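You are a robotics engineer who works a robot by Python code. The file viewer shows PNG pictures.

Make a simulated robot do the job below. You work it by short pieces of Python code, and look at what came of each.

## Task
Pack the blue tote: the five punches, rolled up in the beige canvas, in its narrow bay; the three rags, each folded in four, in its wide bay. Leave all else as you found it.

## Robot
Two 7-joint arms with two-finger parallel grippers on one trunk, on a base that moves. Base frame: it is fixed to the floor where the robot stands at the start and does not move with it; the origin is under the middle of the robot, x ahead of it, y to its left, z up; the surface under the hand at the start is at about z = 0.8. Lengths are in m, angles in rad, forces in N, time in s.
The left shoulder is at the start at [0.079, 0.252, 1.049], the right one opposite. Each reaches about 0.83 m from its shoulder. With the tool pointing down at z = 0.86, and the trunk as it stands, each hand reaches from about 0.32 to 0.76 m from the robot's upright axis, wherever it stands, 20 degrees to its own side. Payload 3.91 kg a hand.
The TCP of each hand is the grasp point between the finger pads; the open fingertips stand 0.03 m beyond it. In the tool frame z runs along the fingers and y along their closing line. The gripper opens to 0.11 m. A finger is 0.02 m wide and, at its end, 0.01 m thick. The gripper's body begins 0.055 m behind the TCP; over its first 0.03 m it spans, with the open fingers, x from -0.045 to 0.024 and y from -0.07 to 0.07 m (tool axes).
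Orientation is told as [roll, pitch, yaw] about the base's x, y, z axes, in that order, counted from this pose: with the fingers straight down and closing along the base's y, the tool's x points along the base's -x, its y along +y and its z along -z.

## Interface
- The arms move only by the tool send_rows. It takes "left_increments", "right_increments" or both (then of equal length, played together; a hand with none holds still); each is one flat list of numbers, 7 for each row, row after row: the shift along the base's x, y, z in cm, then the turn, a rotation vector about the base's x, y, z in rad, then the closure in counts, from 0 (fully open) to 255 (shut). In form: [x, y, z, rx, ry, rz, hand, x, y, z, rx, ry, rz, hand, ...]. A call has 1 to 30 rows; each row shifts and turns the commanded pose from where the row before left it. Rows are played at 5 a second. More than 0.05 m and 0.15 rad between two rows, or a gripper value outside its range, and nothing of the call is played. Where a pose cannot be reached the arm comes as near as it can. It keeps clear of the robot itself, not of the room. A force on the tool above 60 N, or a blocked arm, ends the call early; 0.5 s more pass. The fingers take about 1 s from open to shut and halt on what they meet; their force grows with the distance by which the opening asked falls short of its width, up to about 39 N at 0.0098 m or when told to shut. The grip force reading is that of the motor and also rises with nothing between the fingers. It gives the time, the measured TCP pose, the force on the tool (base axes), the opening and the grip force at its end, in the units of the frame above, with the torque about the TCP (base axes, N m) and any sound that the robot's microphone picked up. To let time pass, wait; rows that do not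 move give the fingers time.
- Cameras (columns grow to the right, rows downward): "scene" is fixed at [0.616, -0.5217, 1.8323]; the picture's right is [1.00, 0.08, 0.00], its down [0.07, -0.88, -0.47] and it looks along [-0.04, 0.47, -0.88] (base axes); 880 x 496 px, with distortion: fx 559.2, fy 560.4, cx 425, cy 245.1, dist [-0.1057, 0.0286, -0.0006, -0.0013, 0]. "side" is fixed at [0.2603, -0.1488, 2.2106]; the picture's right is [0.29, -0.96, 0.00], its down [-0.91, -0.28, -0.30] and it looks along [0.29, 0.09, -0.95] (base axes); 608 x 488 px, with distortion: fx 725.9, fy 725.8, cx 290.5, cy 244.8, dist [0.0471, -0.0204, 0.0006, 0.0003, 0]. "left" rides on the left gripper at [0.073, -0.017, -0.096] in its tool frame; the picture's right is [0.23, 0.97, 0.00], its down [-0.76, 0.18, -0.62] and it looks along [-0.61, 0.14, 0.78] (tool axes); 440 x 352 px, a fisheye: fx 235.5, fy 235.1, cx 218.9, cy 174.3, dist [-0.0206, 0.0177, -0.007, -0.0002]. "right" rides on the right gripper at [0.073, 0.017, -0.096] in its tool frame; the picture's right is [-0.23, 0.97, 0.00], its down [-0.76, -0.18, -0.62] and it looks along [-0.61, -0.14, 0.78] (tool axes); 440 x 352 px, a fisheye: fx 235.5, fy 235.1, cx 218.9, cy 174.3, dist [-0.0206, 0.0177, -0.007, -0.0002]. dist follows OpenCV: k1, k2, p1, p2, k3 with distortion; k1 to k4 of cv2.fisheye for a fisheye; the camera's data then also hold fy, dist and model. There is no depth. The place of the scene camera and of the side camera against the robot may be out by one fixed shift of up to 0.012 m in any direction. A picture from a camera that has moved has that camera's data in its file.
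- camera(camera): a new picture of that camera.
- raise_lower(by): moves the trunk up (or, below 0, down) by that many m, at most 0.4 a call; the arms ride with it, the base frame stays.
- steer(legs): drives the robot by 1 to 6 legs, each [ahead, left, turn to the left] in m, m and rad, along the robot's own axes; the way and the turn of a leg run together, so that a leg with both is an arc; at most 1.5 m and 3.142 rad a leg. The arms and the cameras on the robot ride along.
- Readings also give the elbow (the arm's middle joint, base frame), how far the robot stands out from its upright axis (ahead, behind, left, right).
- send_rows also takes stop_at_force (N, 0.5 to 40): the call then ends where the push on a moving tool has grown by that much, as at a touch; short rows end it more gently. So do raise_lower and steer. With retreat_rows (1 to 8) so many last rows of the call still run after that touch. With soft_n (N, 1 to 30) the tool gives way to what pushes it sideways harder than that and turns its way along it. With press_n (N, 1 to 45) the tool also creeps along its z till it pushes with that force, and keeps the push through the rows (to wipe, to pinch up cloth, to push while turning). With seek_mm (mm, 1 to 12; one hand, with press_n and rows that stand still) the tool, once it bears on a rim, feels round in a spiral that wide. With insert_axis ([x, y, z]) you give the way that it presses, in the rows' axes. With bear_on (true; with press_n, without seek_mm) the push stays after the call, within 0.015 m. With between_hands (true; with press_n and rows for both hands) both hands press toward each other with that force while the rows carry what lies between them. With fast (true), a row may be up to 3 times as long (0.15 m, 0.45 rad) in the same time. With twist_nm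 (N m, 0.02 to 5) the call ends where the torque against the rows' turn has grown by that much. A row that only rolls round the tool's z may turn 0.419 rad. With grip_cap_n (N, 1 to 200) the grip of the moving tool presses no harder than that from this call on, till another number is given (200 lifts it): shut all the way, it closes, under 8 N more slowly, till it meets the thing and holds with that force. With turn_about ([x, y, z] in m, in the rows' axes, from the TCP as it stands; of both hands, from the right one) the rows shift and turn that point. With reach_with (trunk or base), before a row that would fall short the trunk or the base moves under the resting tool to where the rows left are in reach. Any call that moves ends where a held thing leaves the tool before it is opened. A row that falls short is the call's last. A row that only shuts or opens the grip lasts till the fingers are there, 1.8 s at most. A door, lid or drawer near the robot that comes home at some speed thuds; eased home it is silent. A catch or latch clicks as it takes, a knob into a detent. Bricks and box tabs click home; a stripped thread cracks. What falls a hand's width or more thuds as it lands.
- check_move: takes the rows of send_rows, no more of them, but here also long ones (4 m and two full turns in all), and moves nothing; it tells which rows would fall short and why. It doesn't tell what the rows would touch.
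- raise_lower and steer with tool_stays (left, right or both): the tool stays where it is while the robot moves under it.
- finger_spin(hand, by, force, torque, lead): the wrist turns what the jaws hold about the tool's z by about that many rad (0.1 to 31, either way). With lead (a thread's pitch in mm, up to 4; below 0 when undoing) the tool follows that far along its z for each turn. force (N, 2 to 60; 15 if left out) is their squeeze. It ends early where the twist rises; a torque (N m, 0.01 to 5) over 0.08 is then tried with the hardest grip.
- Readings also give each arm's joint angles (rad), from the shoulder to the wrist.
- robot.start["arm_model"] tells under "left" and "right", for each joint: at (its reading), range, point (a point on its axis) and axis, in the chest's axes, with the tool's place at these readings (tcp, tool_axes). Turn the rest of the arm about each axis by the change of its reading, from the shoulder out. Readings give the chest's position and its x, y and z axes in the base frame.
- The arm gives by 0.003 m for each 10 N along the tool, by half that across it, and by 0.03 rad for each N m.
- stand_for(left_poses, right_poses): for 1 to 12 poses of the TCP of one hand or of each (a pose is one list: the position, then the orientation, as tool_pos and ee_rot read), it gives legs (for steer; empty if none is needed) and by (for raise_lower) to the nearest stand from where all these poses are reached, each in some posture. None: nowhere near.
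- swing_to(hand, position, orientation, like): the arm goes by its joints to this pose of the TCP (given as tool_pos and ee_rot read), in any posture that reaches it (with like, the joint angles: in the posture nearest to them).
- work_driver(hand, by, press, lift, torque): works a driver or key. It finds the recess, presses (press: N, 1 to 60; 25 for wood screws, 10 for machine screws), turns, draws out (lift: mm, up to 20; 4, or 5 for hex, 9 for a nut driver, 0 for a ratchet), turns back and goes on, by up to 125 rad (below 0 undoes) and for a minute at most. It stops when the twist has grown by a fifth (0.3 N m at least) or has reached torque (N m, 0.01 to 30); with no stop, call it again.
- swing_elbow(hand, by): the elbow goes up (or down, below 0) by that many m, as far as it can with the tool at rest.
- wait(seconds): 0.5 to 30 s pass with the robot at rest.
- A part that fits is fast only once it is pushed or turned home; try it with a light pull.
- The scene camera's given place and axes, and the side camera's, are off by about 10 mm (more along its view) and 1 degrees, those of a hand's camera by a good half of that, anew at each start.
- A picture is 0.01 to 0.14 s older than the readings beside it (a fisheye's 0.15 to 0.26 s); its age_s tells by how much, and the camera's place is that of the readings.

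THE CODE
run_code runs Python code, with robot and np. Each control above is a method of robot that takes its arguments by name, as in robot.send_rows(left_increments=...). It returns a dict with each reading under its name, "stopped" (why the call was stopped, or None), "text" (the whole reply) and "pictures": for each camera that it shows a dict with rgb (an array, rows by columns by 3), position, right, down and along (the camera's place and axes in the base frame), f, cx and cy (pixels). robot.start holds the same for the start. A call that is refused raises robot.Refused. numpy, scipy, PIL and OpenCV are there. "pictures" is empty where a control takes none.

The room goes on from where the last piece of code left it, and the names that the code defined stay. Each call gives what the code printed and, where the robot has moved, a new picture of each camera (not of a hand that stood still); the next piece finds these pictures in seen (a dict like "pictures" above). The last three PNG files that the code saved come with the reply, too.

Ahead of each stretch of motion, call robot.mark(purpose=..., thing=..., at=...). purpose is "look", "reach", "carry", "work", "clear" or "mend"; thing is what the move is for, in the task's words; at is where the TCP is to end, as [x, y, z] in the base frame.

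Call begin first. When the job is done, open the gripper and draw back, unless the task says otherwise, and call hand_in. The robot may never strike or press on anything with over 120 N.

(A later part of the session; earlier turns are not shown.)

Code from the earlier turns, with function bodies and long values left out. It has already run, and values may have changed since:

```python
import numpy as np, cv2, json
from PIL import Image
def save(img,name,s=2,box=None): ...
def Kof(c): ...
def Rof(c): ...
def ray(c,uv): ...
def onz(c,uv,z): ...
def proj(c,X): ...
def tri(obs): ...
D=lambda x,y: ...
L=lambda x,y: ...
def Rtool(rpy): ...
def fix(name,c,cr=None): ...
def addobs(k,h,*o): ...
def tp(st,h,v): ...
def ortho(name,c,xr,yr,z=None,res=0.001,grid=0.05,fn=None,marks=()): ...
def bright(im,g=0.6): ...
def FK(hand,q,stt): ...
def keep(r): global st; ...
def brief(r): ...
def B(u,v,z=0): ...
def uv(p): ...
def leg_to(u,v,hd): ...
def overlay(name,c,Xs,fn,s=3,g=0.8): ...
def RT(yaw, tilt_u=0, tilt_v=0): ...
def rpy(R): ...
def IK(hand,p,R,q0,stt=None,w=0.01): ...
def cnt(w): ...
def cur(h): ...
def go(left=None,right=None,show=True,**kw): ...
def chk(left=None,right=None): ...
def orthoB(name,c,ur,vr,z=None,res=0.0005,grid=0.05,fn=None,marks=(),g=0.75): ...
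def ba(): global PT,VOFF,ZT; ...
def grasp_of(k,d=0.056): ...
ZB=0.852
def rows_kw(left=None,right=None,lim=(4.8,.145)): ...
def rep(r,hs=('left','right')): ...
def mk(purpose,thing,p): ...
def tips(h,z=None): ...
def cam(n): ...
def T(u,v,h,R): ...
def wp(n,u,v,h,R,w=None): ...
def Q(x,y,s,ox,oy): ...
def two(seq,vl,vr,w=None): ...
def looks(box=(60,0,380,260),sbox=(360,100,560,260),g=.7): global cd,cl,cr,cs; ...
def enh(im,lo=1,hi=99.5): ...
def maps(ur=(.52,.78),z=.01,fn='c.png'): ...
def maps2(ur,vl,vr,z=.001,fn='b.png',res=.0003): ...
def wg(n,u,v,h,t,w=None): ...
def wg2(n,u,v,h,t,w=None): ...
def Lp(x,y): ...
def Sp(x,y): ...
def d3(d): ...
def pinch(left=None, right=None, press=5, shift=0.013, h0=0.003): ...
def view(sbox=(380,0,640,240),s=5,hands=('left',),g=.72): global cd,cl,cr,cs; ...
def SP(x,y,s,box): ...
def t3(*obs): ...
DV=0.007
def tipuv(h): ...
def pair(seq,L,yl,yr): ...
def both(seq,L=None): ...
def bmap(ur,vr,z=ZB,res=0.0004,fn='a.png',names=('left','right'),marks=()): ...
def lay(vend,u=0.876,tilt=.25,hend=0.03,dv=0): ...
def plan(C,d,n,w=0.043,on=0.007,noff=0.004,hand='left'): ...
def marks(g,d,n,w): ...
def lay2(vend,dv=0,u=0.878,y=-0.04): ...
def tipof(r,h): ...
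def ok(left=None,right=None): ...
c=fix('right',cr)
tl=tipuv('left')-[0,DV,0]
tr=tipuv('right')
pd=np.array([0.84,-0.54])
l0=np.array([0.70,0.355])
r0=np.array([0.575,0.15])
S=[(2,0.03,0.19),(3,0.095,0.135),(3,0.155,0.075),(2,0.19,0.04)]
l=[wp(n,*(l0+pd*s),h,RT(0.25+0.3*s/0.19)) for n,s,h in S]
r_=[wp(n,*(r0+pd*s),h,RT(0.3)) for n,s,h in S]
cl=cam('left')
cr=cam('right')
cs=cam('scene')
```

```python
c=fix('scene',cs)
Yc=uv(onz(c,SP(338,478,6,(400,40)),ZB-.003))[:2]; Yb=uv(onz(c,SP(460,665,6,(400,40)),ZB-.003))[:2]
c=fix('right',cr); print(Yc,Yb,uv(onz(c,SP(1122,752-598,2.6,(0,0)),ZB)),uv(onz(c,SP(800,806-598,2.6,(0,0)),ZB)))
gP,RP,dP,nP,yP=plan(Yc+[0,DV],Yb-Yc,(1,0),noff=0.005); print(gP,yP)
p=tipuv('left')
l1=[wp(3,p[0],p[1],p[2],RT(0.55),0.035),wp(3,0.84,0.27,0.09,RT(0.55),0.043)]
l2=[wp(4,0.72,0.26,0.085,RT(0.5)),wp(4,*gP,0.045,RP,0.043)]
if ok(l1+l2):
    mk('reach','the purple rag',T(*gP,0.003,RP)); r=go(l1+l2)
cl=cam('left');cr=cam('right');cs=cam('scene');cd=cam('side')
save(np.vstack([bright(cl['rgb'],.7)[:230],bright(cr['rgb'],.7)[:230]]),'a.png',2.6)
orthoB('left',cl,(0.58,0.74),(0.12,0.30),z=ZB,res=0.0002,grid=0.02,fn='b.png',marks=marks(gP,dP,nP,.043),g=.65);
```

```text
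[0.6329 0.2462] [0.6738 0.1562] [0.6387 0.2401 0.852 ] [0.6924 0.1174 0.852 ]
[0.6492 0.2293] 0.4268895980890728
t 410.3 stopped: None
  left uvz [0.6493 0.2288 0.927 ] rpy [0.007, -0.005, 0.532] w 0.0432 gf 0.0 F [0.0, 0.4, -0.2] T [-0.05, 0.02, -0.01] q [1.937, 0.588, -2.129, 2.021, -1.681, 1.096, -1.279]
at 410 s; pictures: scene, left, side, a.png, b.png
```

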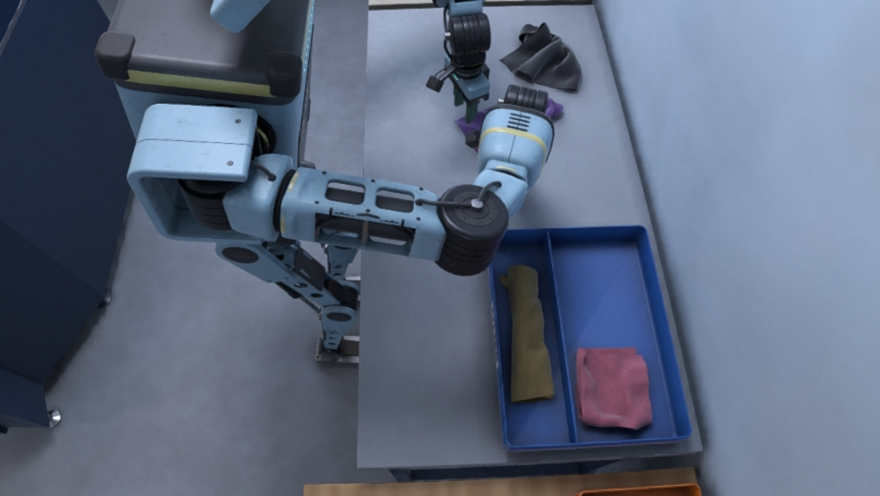

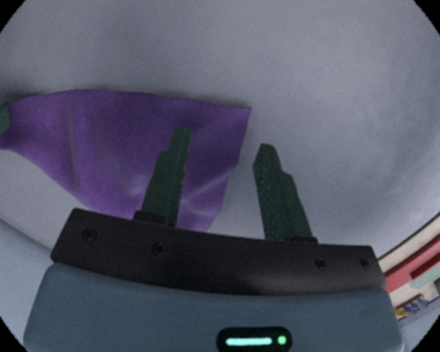

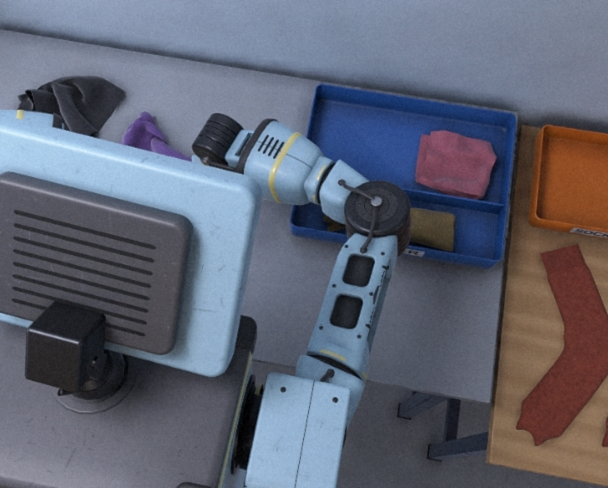

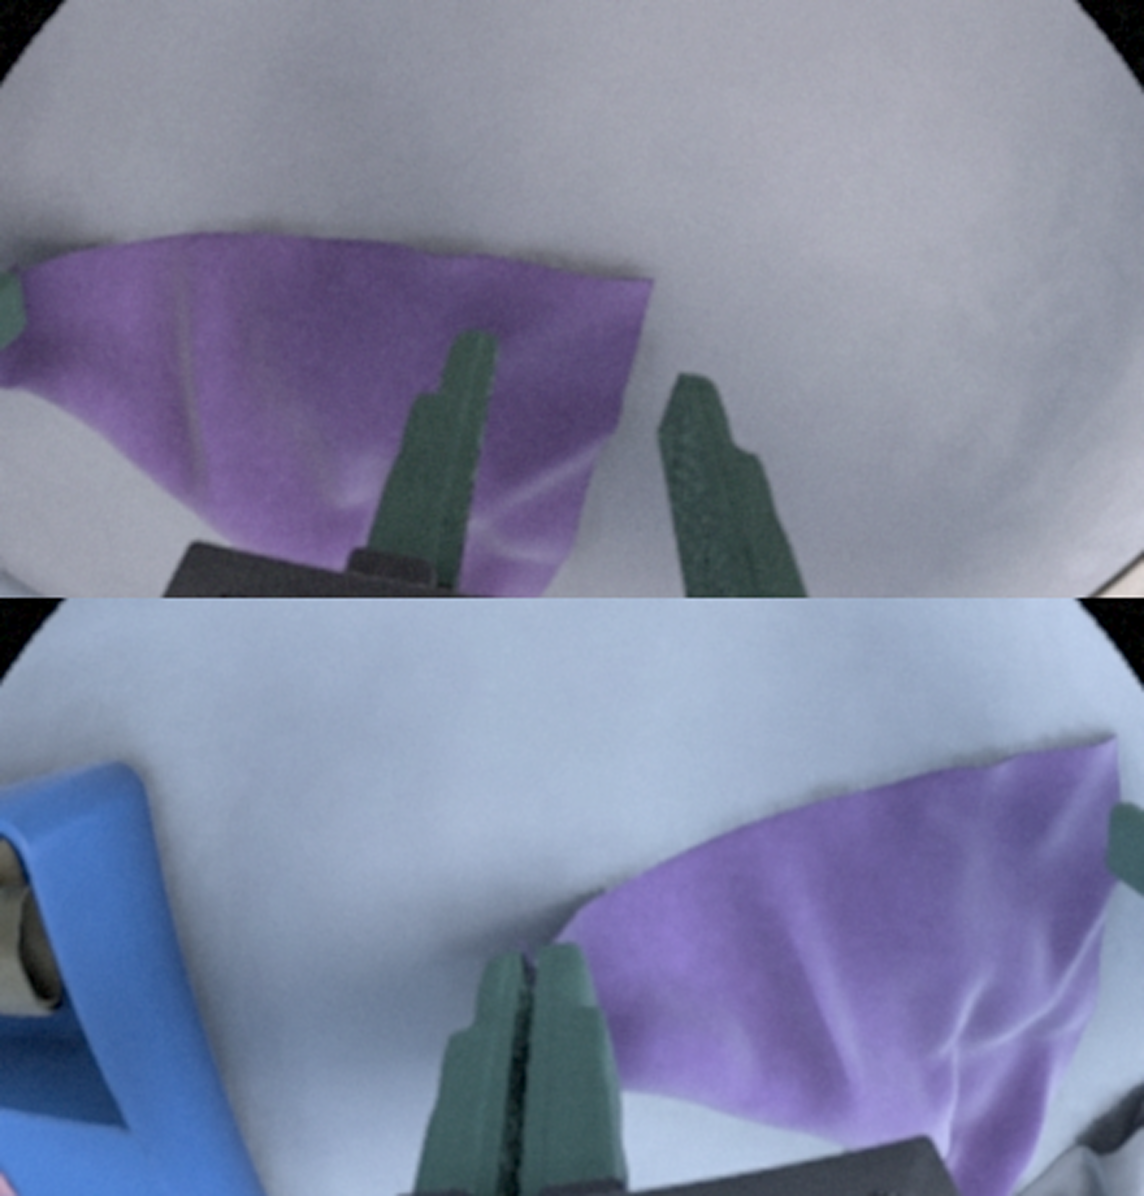

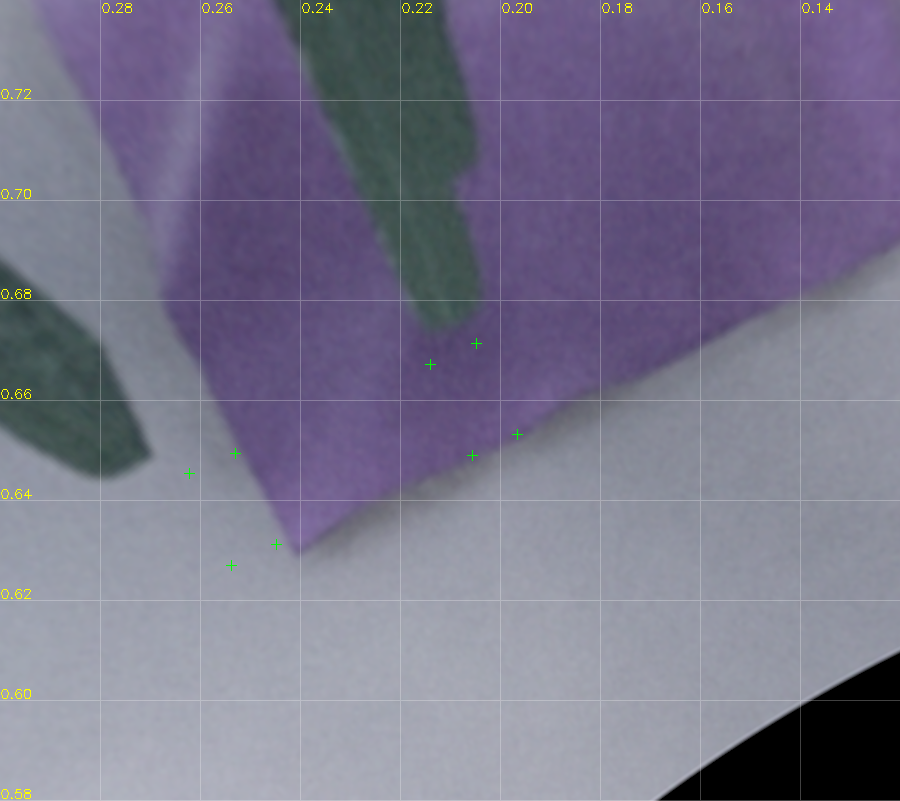

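```python
gP,RP,dP,nP,yP=plan((0.630,0.2405),(0.455,-0.89),(1,0),noff=0.005); print(gP,yP)
r=pinch(left=(gP,RP,dP),press=7,shift=0.012,h0=0.002)
tl=tipuv('left')-[0,DV,0];tr=tipuv('right');print(tl,tr,np.linalg.norm(tl-tr))
if 0.001<r['left_width']<0.005:
    l,r_=pair([(3,(0.69,0.125,0.08),(-0.42,0.9,-0.1),.1),(4,(0.66,0.125,0.21),(-0.2,1,0),.55),(4,(0.59,0.125,0.30),(0,1,0),1),(3,(0.525,0.125,0.305),(0,1,0),1)],0.172,(yP,0),(0.3,0))
    if ok(l,r_):
        mk('work','the purple rag',r_[-1][1]); r=go(l,r_)
cl=cam('left');cr=cam('right');cs=cam('scene');cd=cam('side')
save(np.vstack([bright(cl['rgb'],.7)[:230],bright(cr['rgb'],.7)[:230]]),'a.png',2.6)
```

```text
[0.6474 0.2174] 0.47259591601758194
t 412.2 stopped: None
  left uvz [0.6478 0.2173 0.8822] rpy [0.001, 0.004, 0.567] w 0.0434 gf 0.1 F [-1.0, 1.4, 9.9] T [0.15, 0.09, 0.01] q [1.847, 0.525, -2.164, 1.946, -1.751, 1.03, -1.215]
t 418.4 stopped: None
  left uvz [0.6536 0.2063 0.882 ] rpy [-0.002, 0.0, 0.569] w 0.0026 gf 16.9 F [-1.1, 0.5, 6.1] T [-0.02, 0.0, 0.01] q [1.84, 0.496, -2.149, 1.918, -1.742, 1.033, -1.211]
[0.6536 0.1992 0.    ] [0.7344 0.0477 0.0399] 0.17633680093308604
t 421.7 stopped: None
  left uvz [0.5246 0.2193 1.1837] rpy [0.0, 0.004, 0.101] w 0.0026 gf 17.3 F [0.1, 0.1, -0.4] T [-0.03, 0.04, 0.01] q [2.449, 0.728, -1.7, 2.386, -1.009, 1.445, -1.548]
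  right uvz [0.5246 0.0384 1.1865] rpy [-0.004, 0.005, 0.107] w 0.0023 gf 39.1 F [-0.3, -0.3, -0.2] T [0.06, -0.02, 0.05] q [2.138, 0.346, -1.395, 2.185, -1.136, 1.618, -1.274]
at 422 s; pictures: scene, right, left, side, a.png
```

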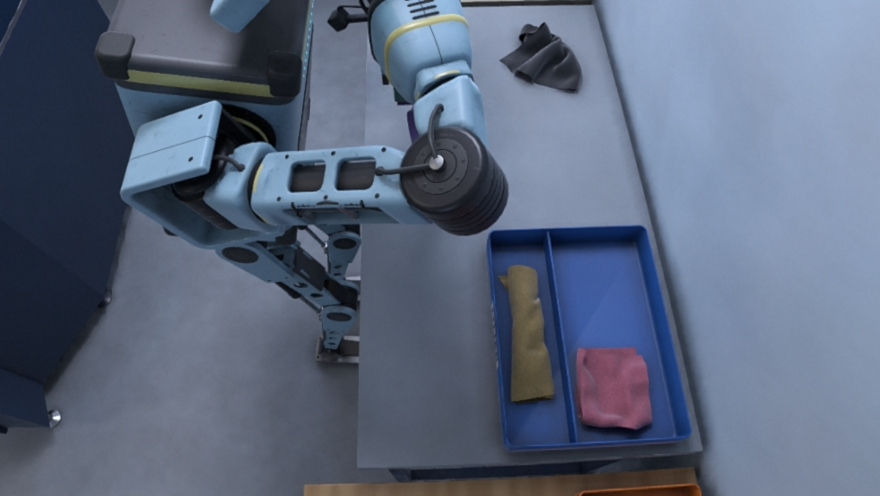

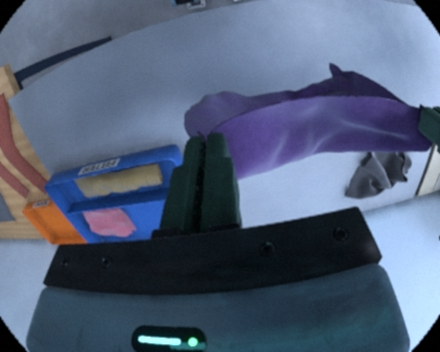

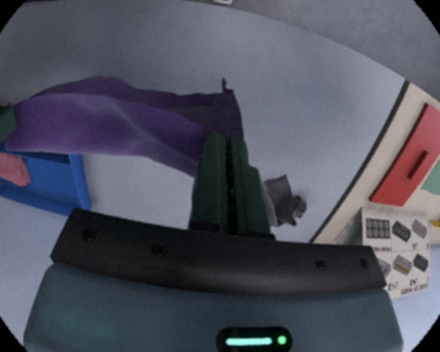

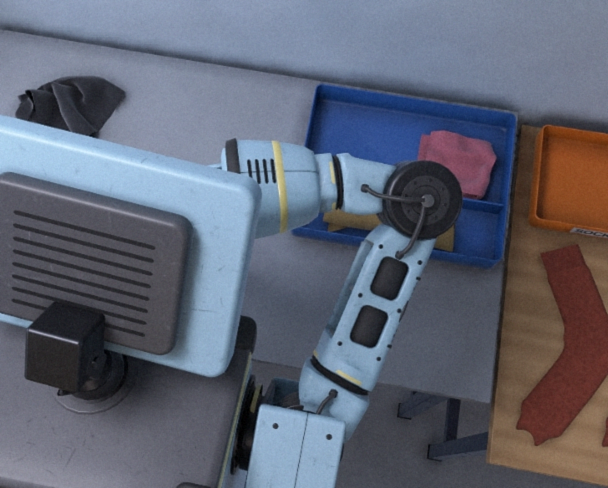

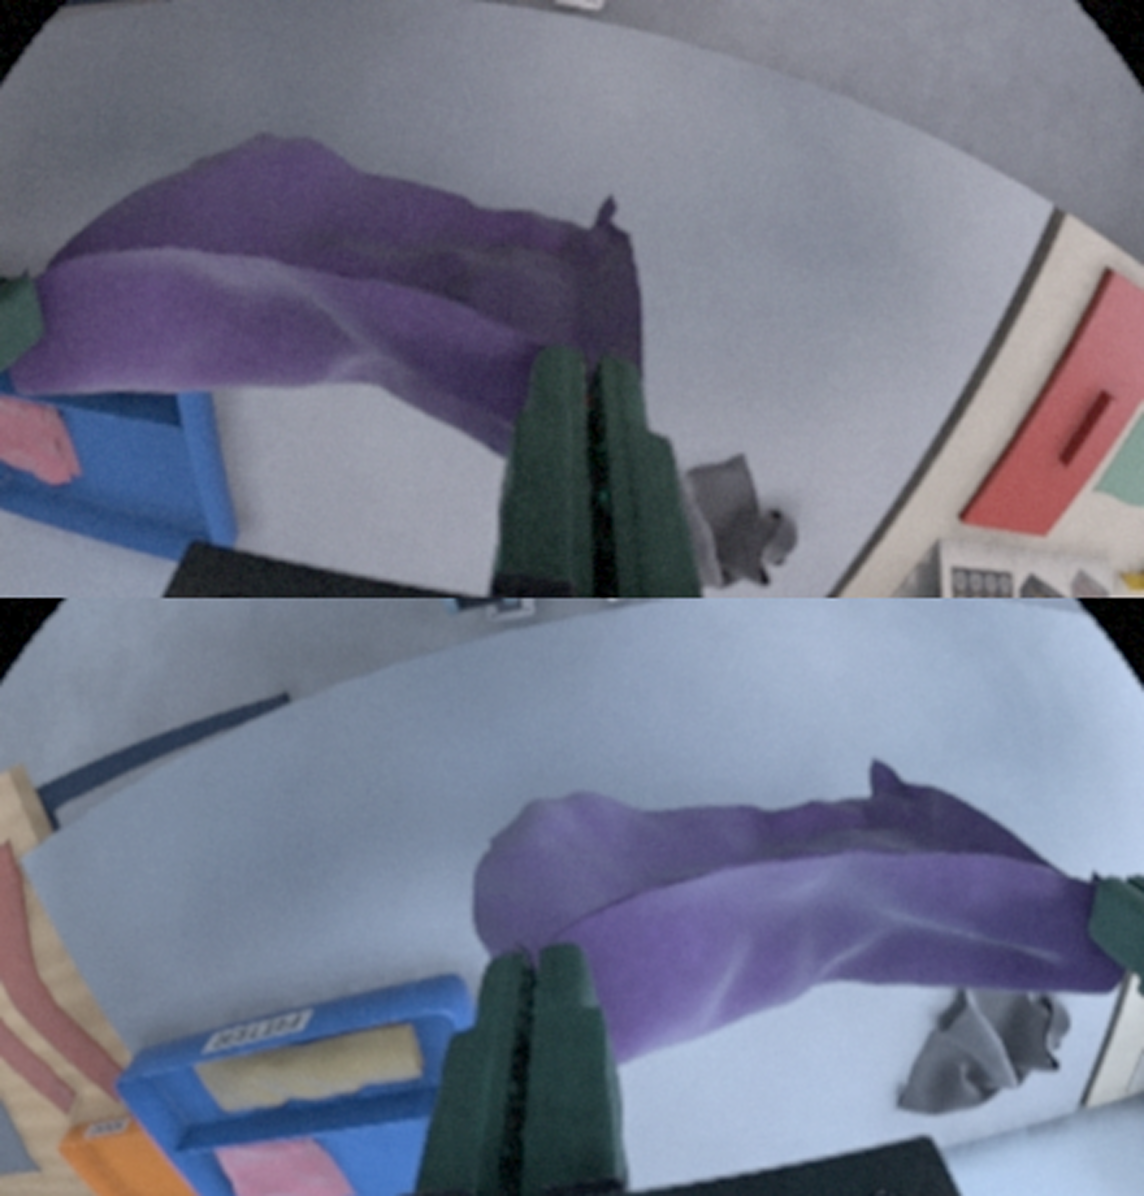

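```python
Image.fromarray(np.vstack([cv2.resize(bright(cl['rgb'],.6)[40:150,10:270],None,fx=5,fy=5,interpolation=cv2.INTER_CUBIC),cv2.resize(bright(cr['rgb'],.65)[50:160,170:430],None,fx=5,fy=5,interpolation=cv2.INTER_CUBIC)])).save('a.png')
print(t3(('left',cl,SP(610,197,2.6,(0,0))),('right',cr,SP(876,760-598,2.6,(0,0)))))
print(t3(('left',cl,SP(265,133,2.6,(0,0))),('right',cr,SP(530,800-598,2.6,(0,0)))))
print(t3(('left',cl,SP(310,140,2.6,(0,0))),('right',cr,SP(590,793-598,2.6,(0,0)))))
```

```text
(array([0.5407, 0.2438, 0.9025]), np.float64(2.1))
(array([0.5322, 0.0157, 0.9061]), np.float64(3.8))
(array([0.5328, 0.0532, 0.9175]), np.float64(4.0))
at 422 s; pictures: a.png
```

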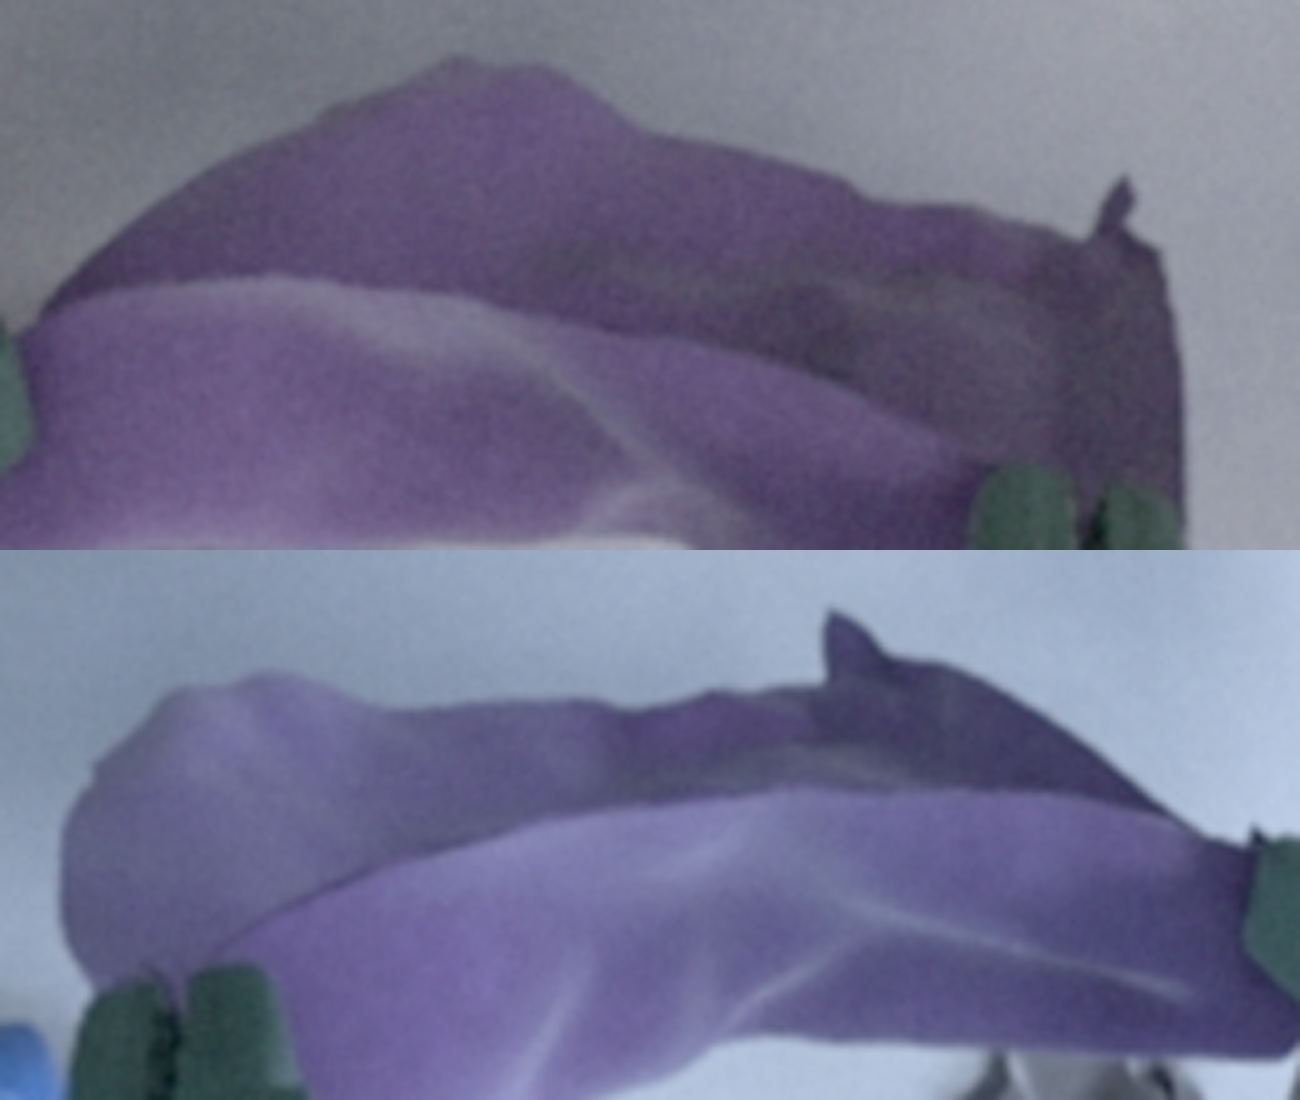

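```python
l,r_=both([(3,(0.535,0.125,0.272)),(2,(0.57,0.125,0.232)),(3,(0.645,0.125,0.165)),(5,(0.745,0.125,0.092)),(3,(0.70,0.125,0.098)),(2,(0.665,0.125,0.085))],L=0.177)
if ok(l,r_):
    mk('work','the purple rag',r_[-1][1]); r=go(l,r_)
cl=cam('left');cr=cam('right');cs=cam('scene');cd=cam('side')
save(np.vstack([bright(cl['rgb'],.7)[:230],bright(cr['rgb'],.7)[:230]]),'a.png',2.6)
bmap((0.55,0.77),(-0.06,0.32),res=0.00035,fn='b.png')
```

```text
t 429.7 stopped: None
  left uvz [0.6652 0.22   0.9668] rpy [0.004, 0.002, 0.101] w 0.0026 gf 16.5 F [0.0, 0.2, -0.3] T [-0.04, 0.02, 0.03] q [1.981, 0.588, -2.053, 1.991, -1.58, 1.168, -1.77]
  right uvz [0.6653 0.0371 0.9675] rpy [0.005, -0.003, 0.098] w 0.0023 gf 39.7 F [-0.2, 0.1, -0.1] T [0.01, 0.0, 0.06] q [1.756, 0.344, -1.77, 1.824, -1.665, 1.37, -1.649]
at 430 s; pictures: scene, right, left, side, a.png, b.png
```

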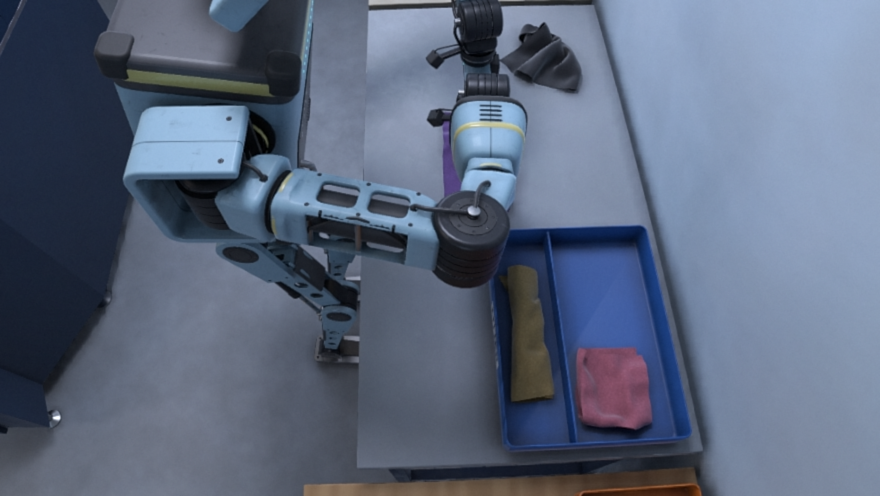

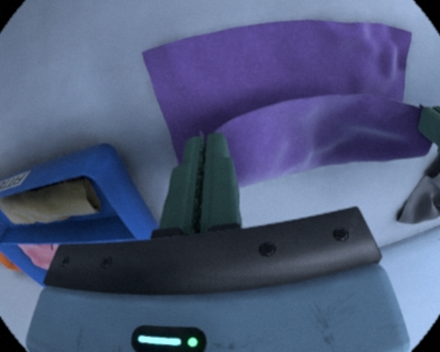

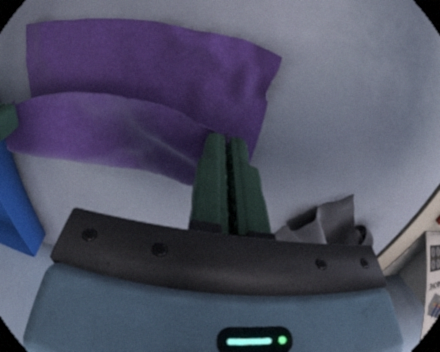

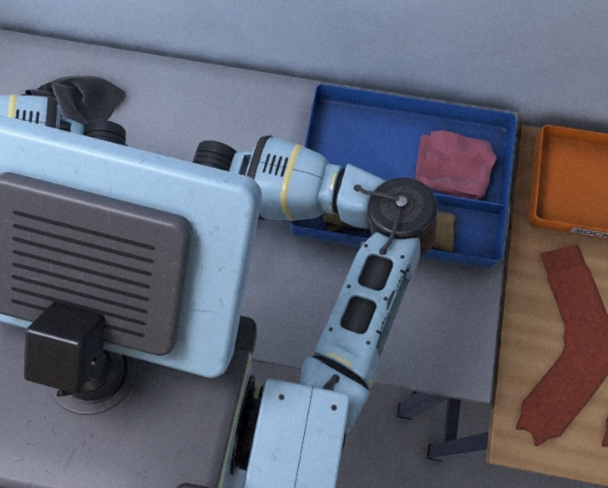

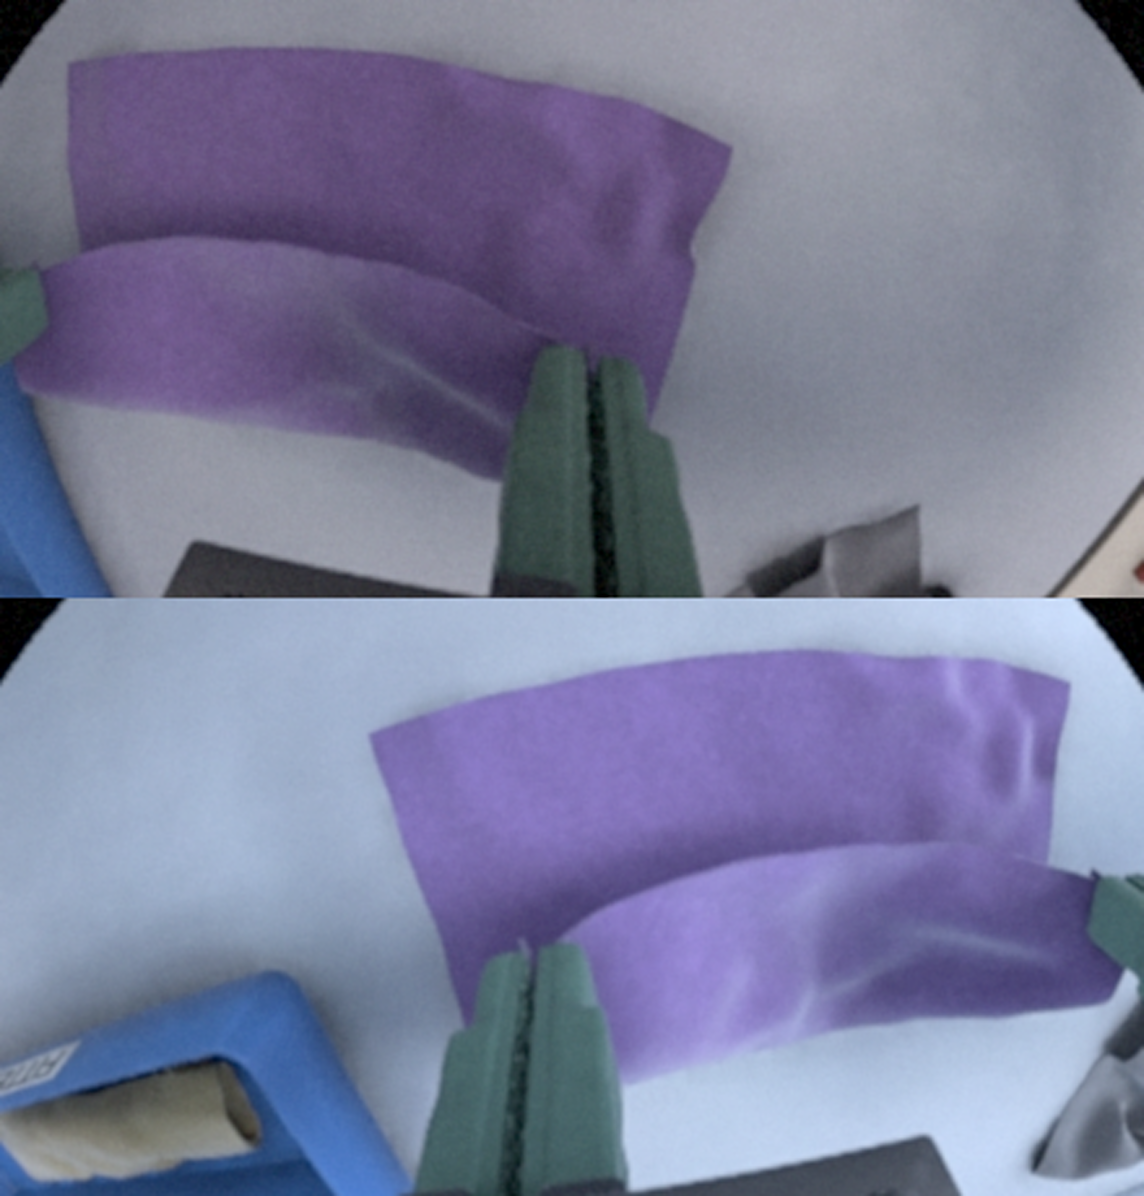

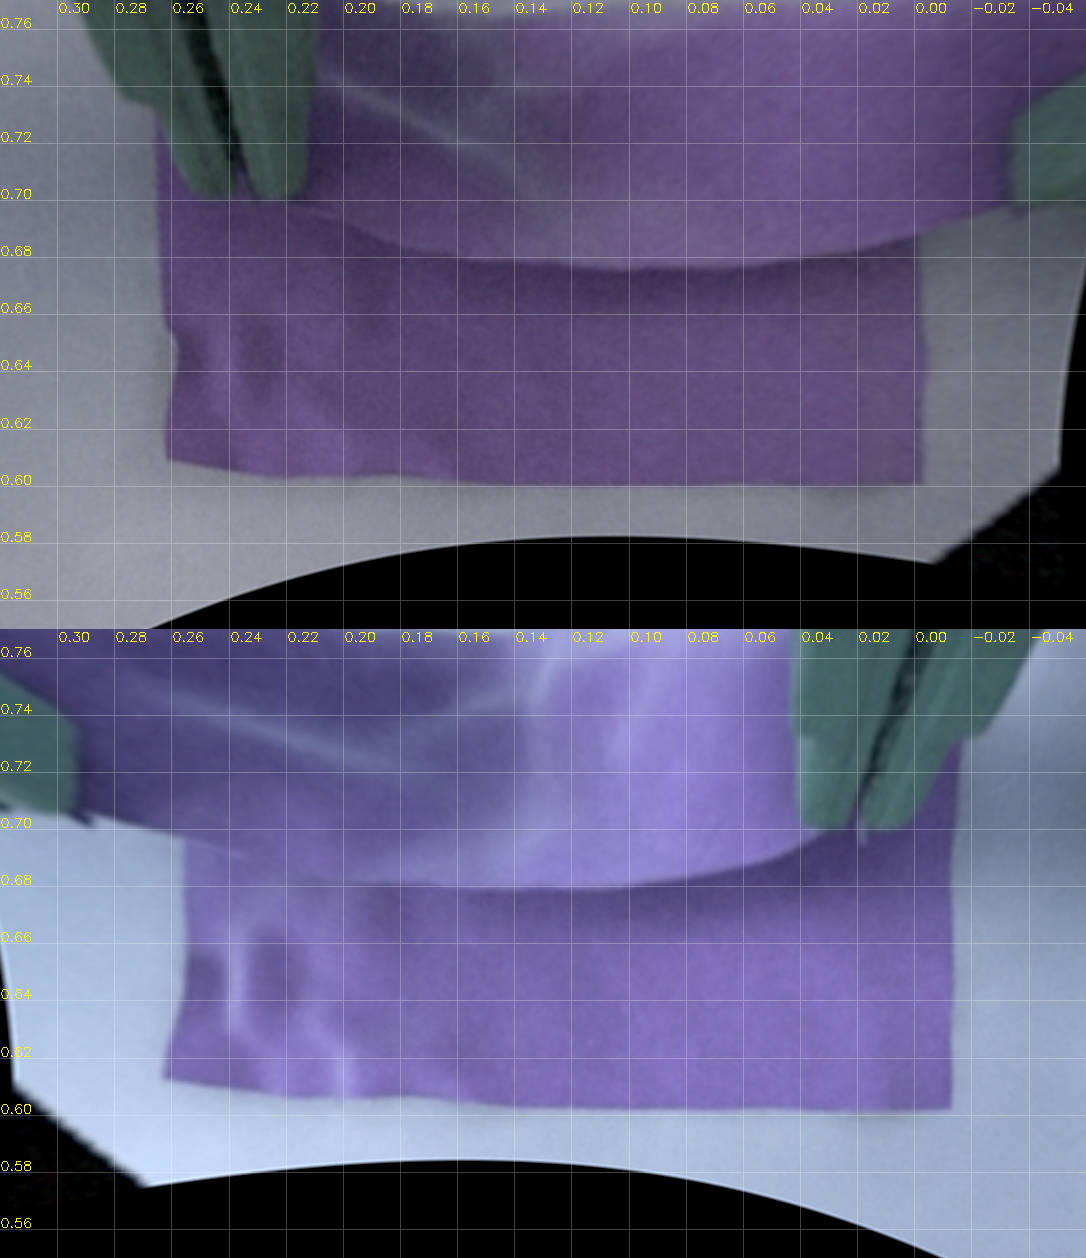

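```python
yb=-0.015; Rb=RT(yb); eb=np.array([-np.sin(yb),np.cos(yb)])
pl=np.array([0.610,0.2205]);pr=np.array([0.6075,0.031])
mk('work','the purple rag',T(*pr,0.004,Rb))
r=go([wp(3,0.624,0.2205,0.048,Rb),wp(4,*pl,0.004,Rb)],[wp(3,0.622,0.033,0.048,Rb),wp(4,*pr,0.004,Rb)])
mk('clear','the purple rag',T(*(pr-eb*.02),0.08,Rb))
r=go([wp(4,*(pl+eb*.018),0.003,Rb,0.04),wp(1,*(pl+eb*.019),0.006,Rb,0.042),wp(4,*(pl+eb*.02),0.085,Rb,0.05)],
     [wp(4,*(pr-eb*.018),0.0035,Rb,0.04),wp(1,*(pr-eb*.019),0.007,Rb,0.042),wp(4,*(pr-eb*.02),0.085,Rb,0.05)])
cl=cam('left');cr=cam('right');cs=cam('scene');cd=cam('side')
save(np.vstack([bright(cl['rgb'],.7)[:230],bright(cr['rgb'],.7)[:230]]),'a.png',2.6)
bmap((0.55,0.77),(-0.06,0.32),res=0.00035,fn='b.png')
```

```text
t 431.8 stopped: None
  left uvz [0.6096 0.2206 0.8865] rpy [-0.004, 0.0, 0.08] w 0.0026 gf 16.4 F [0.1, 0.1, 0.1] T [-0.02, 0.02, 0.02] q [1.84, 0.572, -2.164, 2.094, -1.848, 1.061, -1.574]
  right uvz [0.6083 0.0314 0.8863] rpy [-0.005, 0.005, 0.084] w 0.0023 gf 39.2 F [-0.1, -0.3, 0.7] T [0.04, 0.0, 0.06] q [1.62, 0.342, -1.887, 1.93, -1.866, 1.292, -1.473]
t 434.6 stopped: None
  left uvz [0.6094 0.2402 0.967 ] rpy [0.002, 0.0, 0.089] w 0.0484 gf 0.0 F [0.3, 0.3, -0.5] T [-0.05, 0.05, -0.01] q [2.025, 0.682, -2.107, 2.215, -1.665, 1.157, -1.644]
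  right uvz [0.6064 0.0107 0.9667] rpy [0.003, -0.007, 0.084] w 0.0484 gf 0.2 F [-0.6, 0.3, 0.4] T [-0.04, -0.07, 0.01] q [1.768, 0.44, -1.799, 2.082, -1.721, 1.37, -1.468]
at 435 s; pictures: scene, right, left, side, a.png, b.png
```

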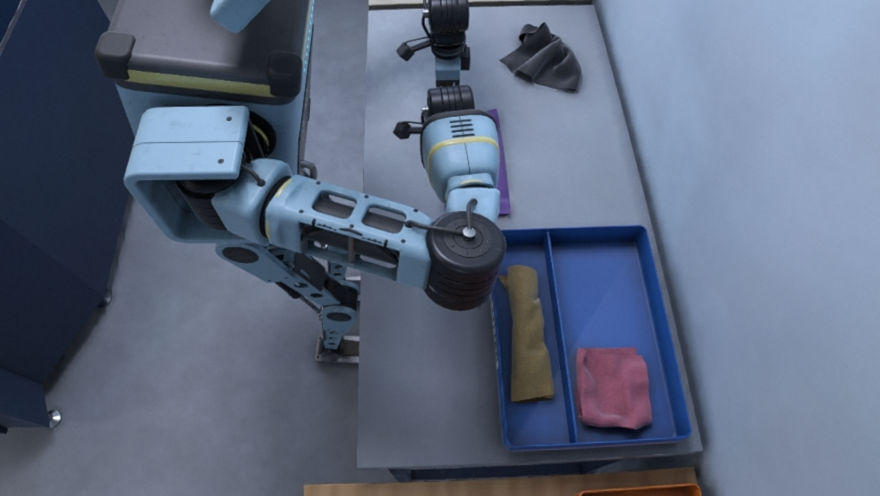

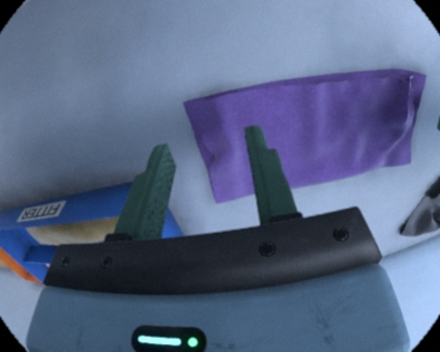

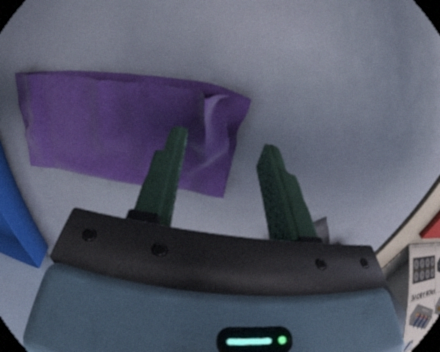

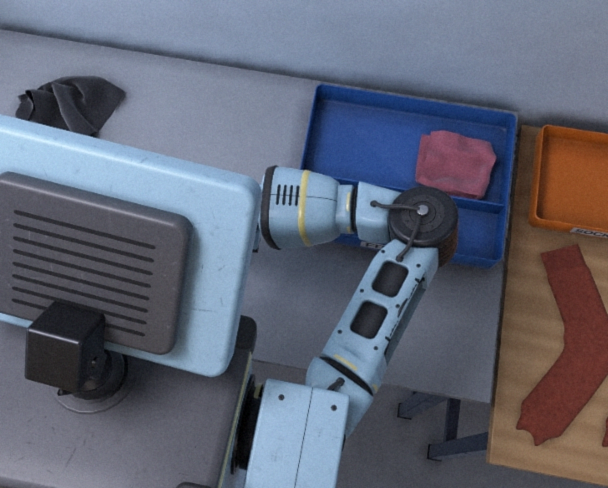

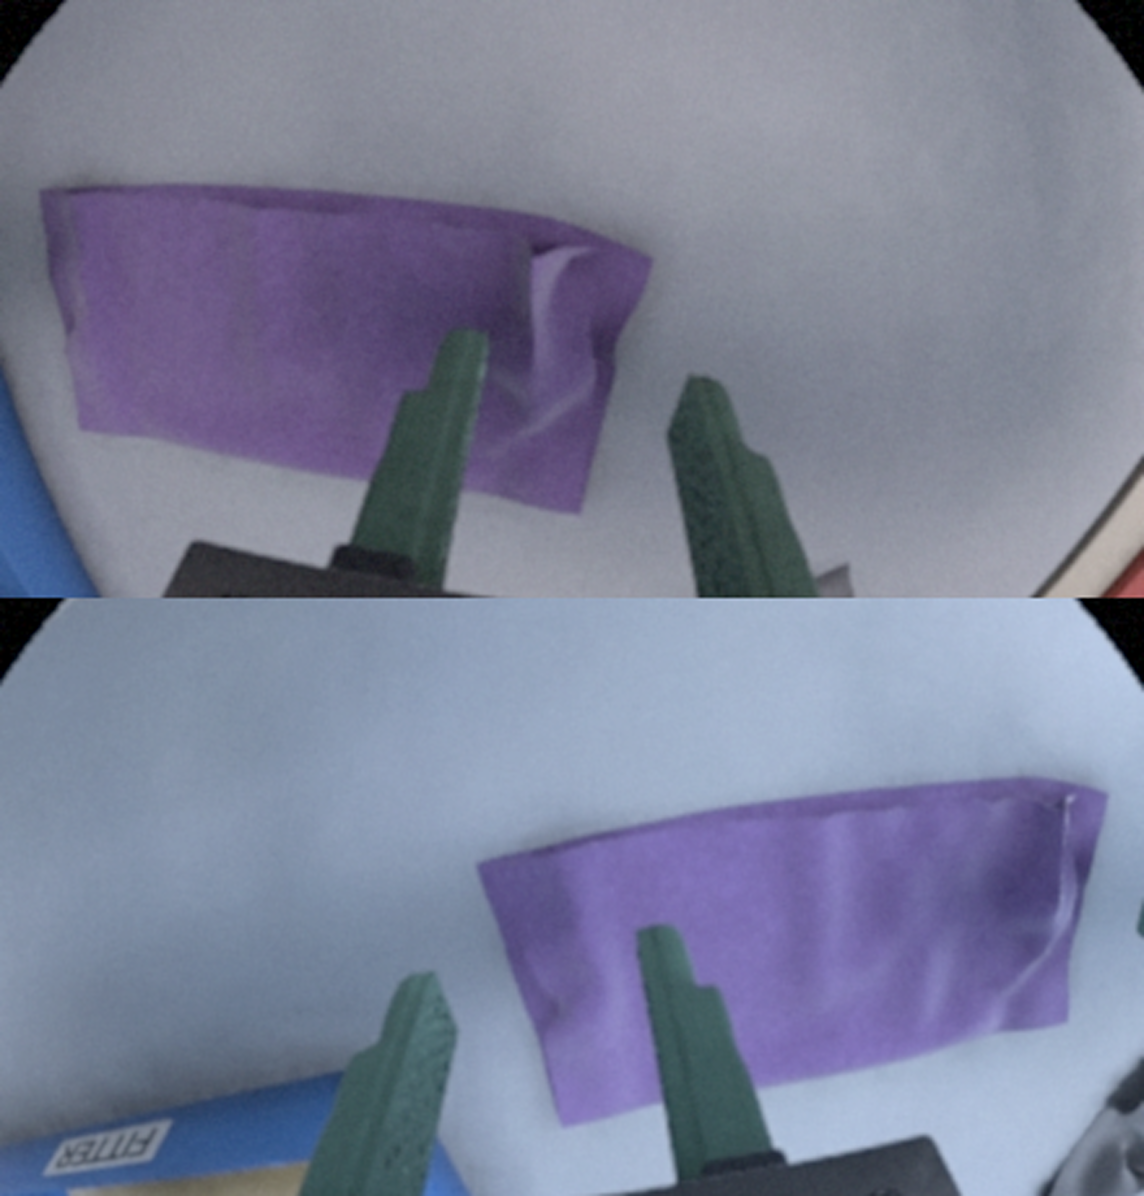

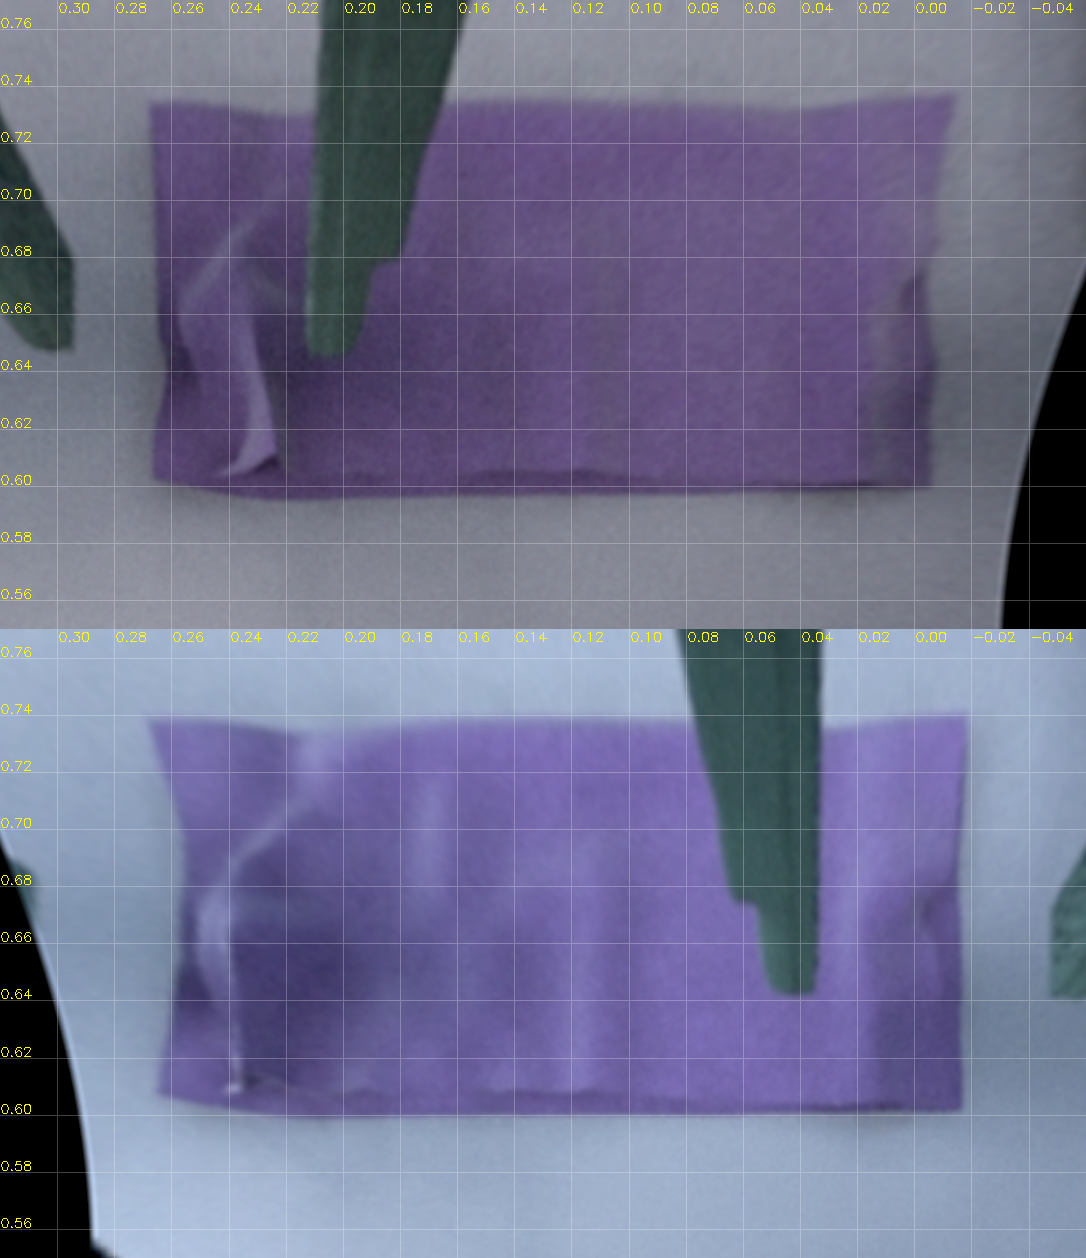

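```python
Rc=RT(-0.01); gc=np.array([0.669,0.1205]); W=0.068
l=[wp(9,0.72,0.46,0.12,RT(0.3),0.043)]; r_=[wp(2,0.617,0.035,0.082,Rc,0.058),wp(5,*gc,0.035,Rc,W),wp(2,*gc,0.004,Rc)]
mk('reach','the purple rag',T(*gc,0.004,Rc))
r=go(l,r_,show=False)
r=go(right=[(3,None,None,None)],press_n=8)
r=go(right=[(5,None,None,0.0),(1,None,None,None)],press_n=8)
c1=cam('right'); c1l=cam('left')
Image.fromarray(np.vstack([cv2.resize(bright(c1['rgb'],.7)[:240],None,fx=3,fy=3,interpolation=cv2.INTER_CUBIC)])).save('a.png')
orthoB('right',c1,(0.58,0.76),(-0.02,0.26),z=ZB,res=0.00025,grid=0.02,fn='b.png',g=.7);
```

```text
t 437.8 stopped: None
  right uvz [0.6694 0.1211 0.8837] rpy [-0.002, -0.003, 0.091] w 0.0684 gf 0.0 F [-0.7, -2.1, 10.6] T [-0.02, 0.02, 0.01] q [1.599, 0.059, -1.834, 1.494, -1.756, 1.286, -1.649]
t 445.8 stopped: None
  right uvz [0.6695 0.1213 0.8838] rpy [0.007, -0.002, 0.091] w 0.0036 gf 4.4 F [-0.5, 0.6, 7.1] T [-0.07, 0.03, 0.02] q [1.599, 0.066, -1.833, 1.501, -1.758, 1.281, -1.649]
at 446 s; pictures: scene, right, left, side, a.png, b.png
```

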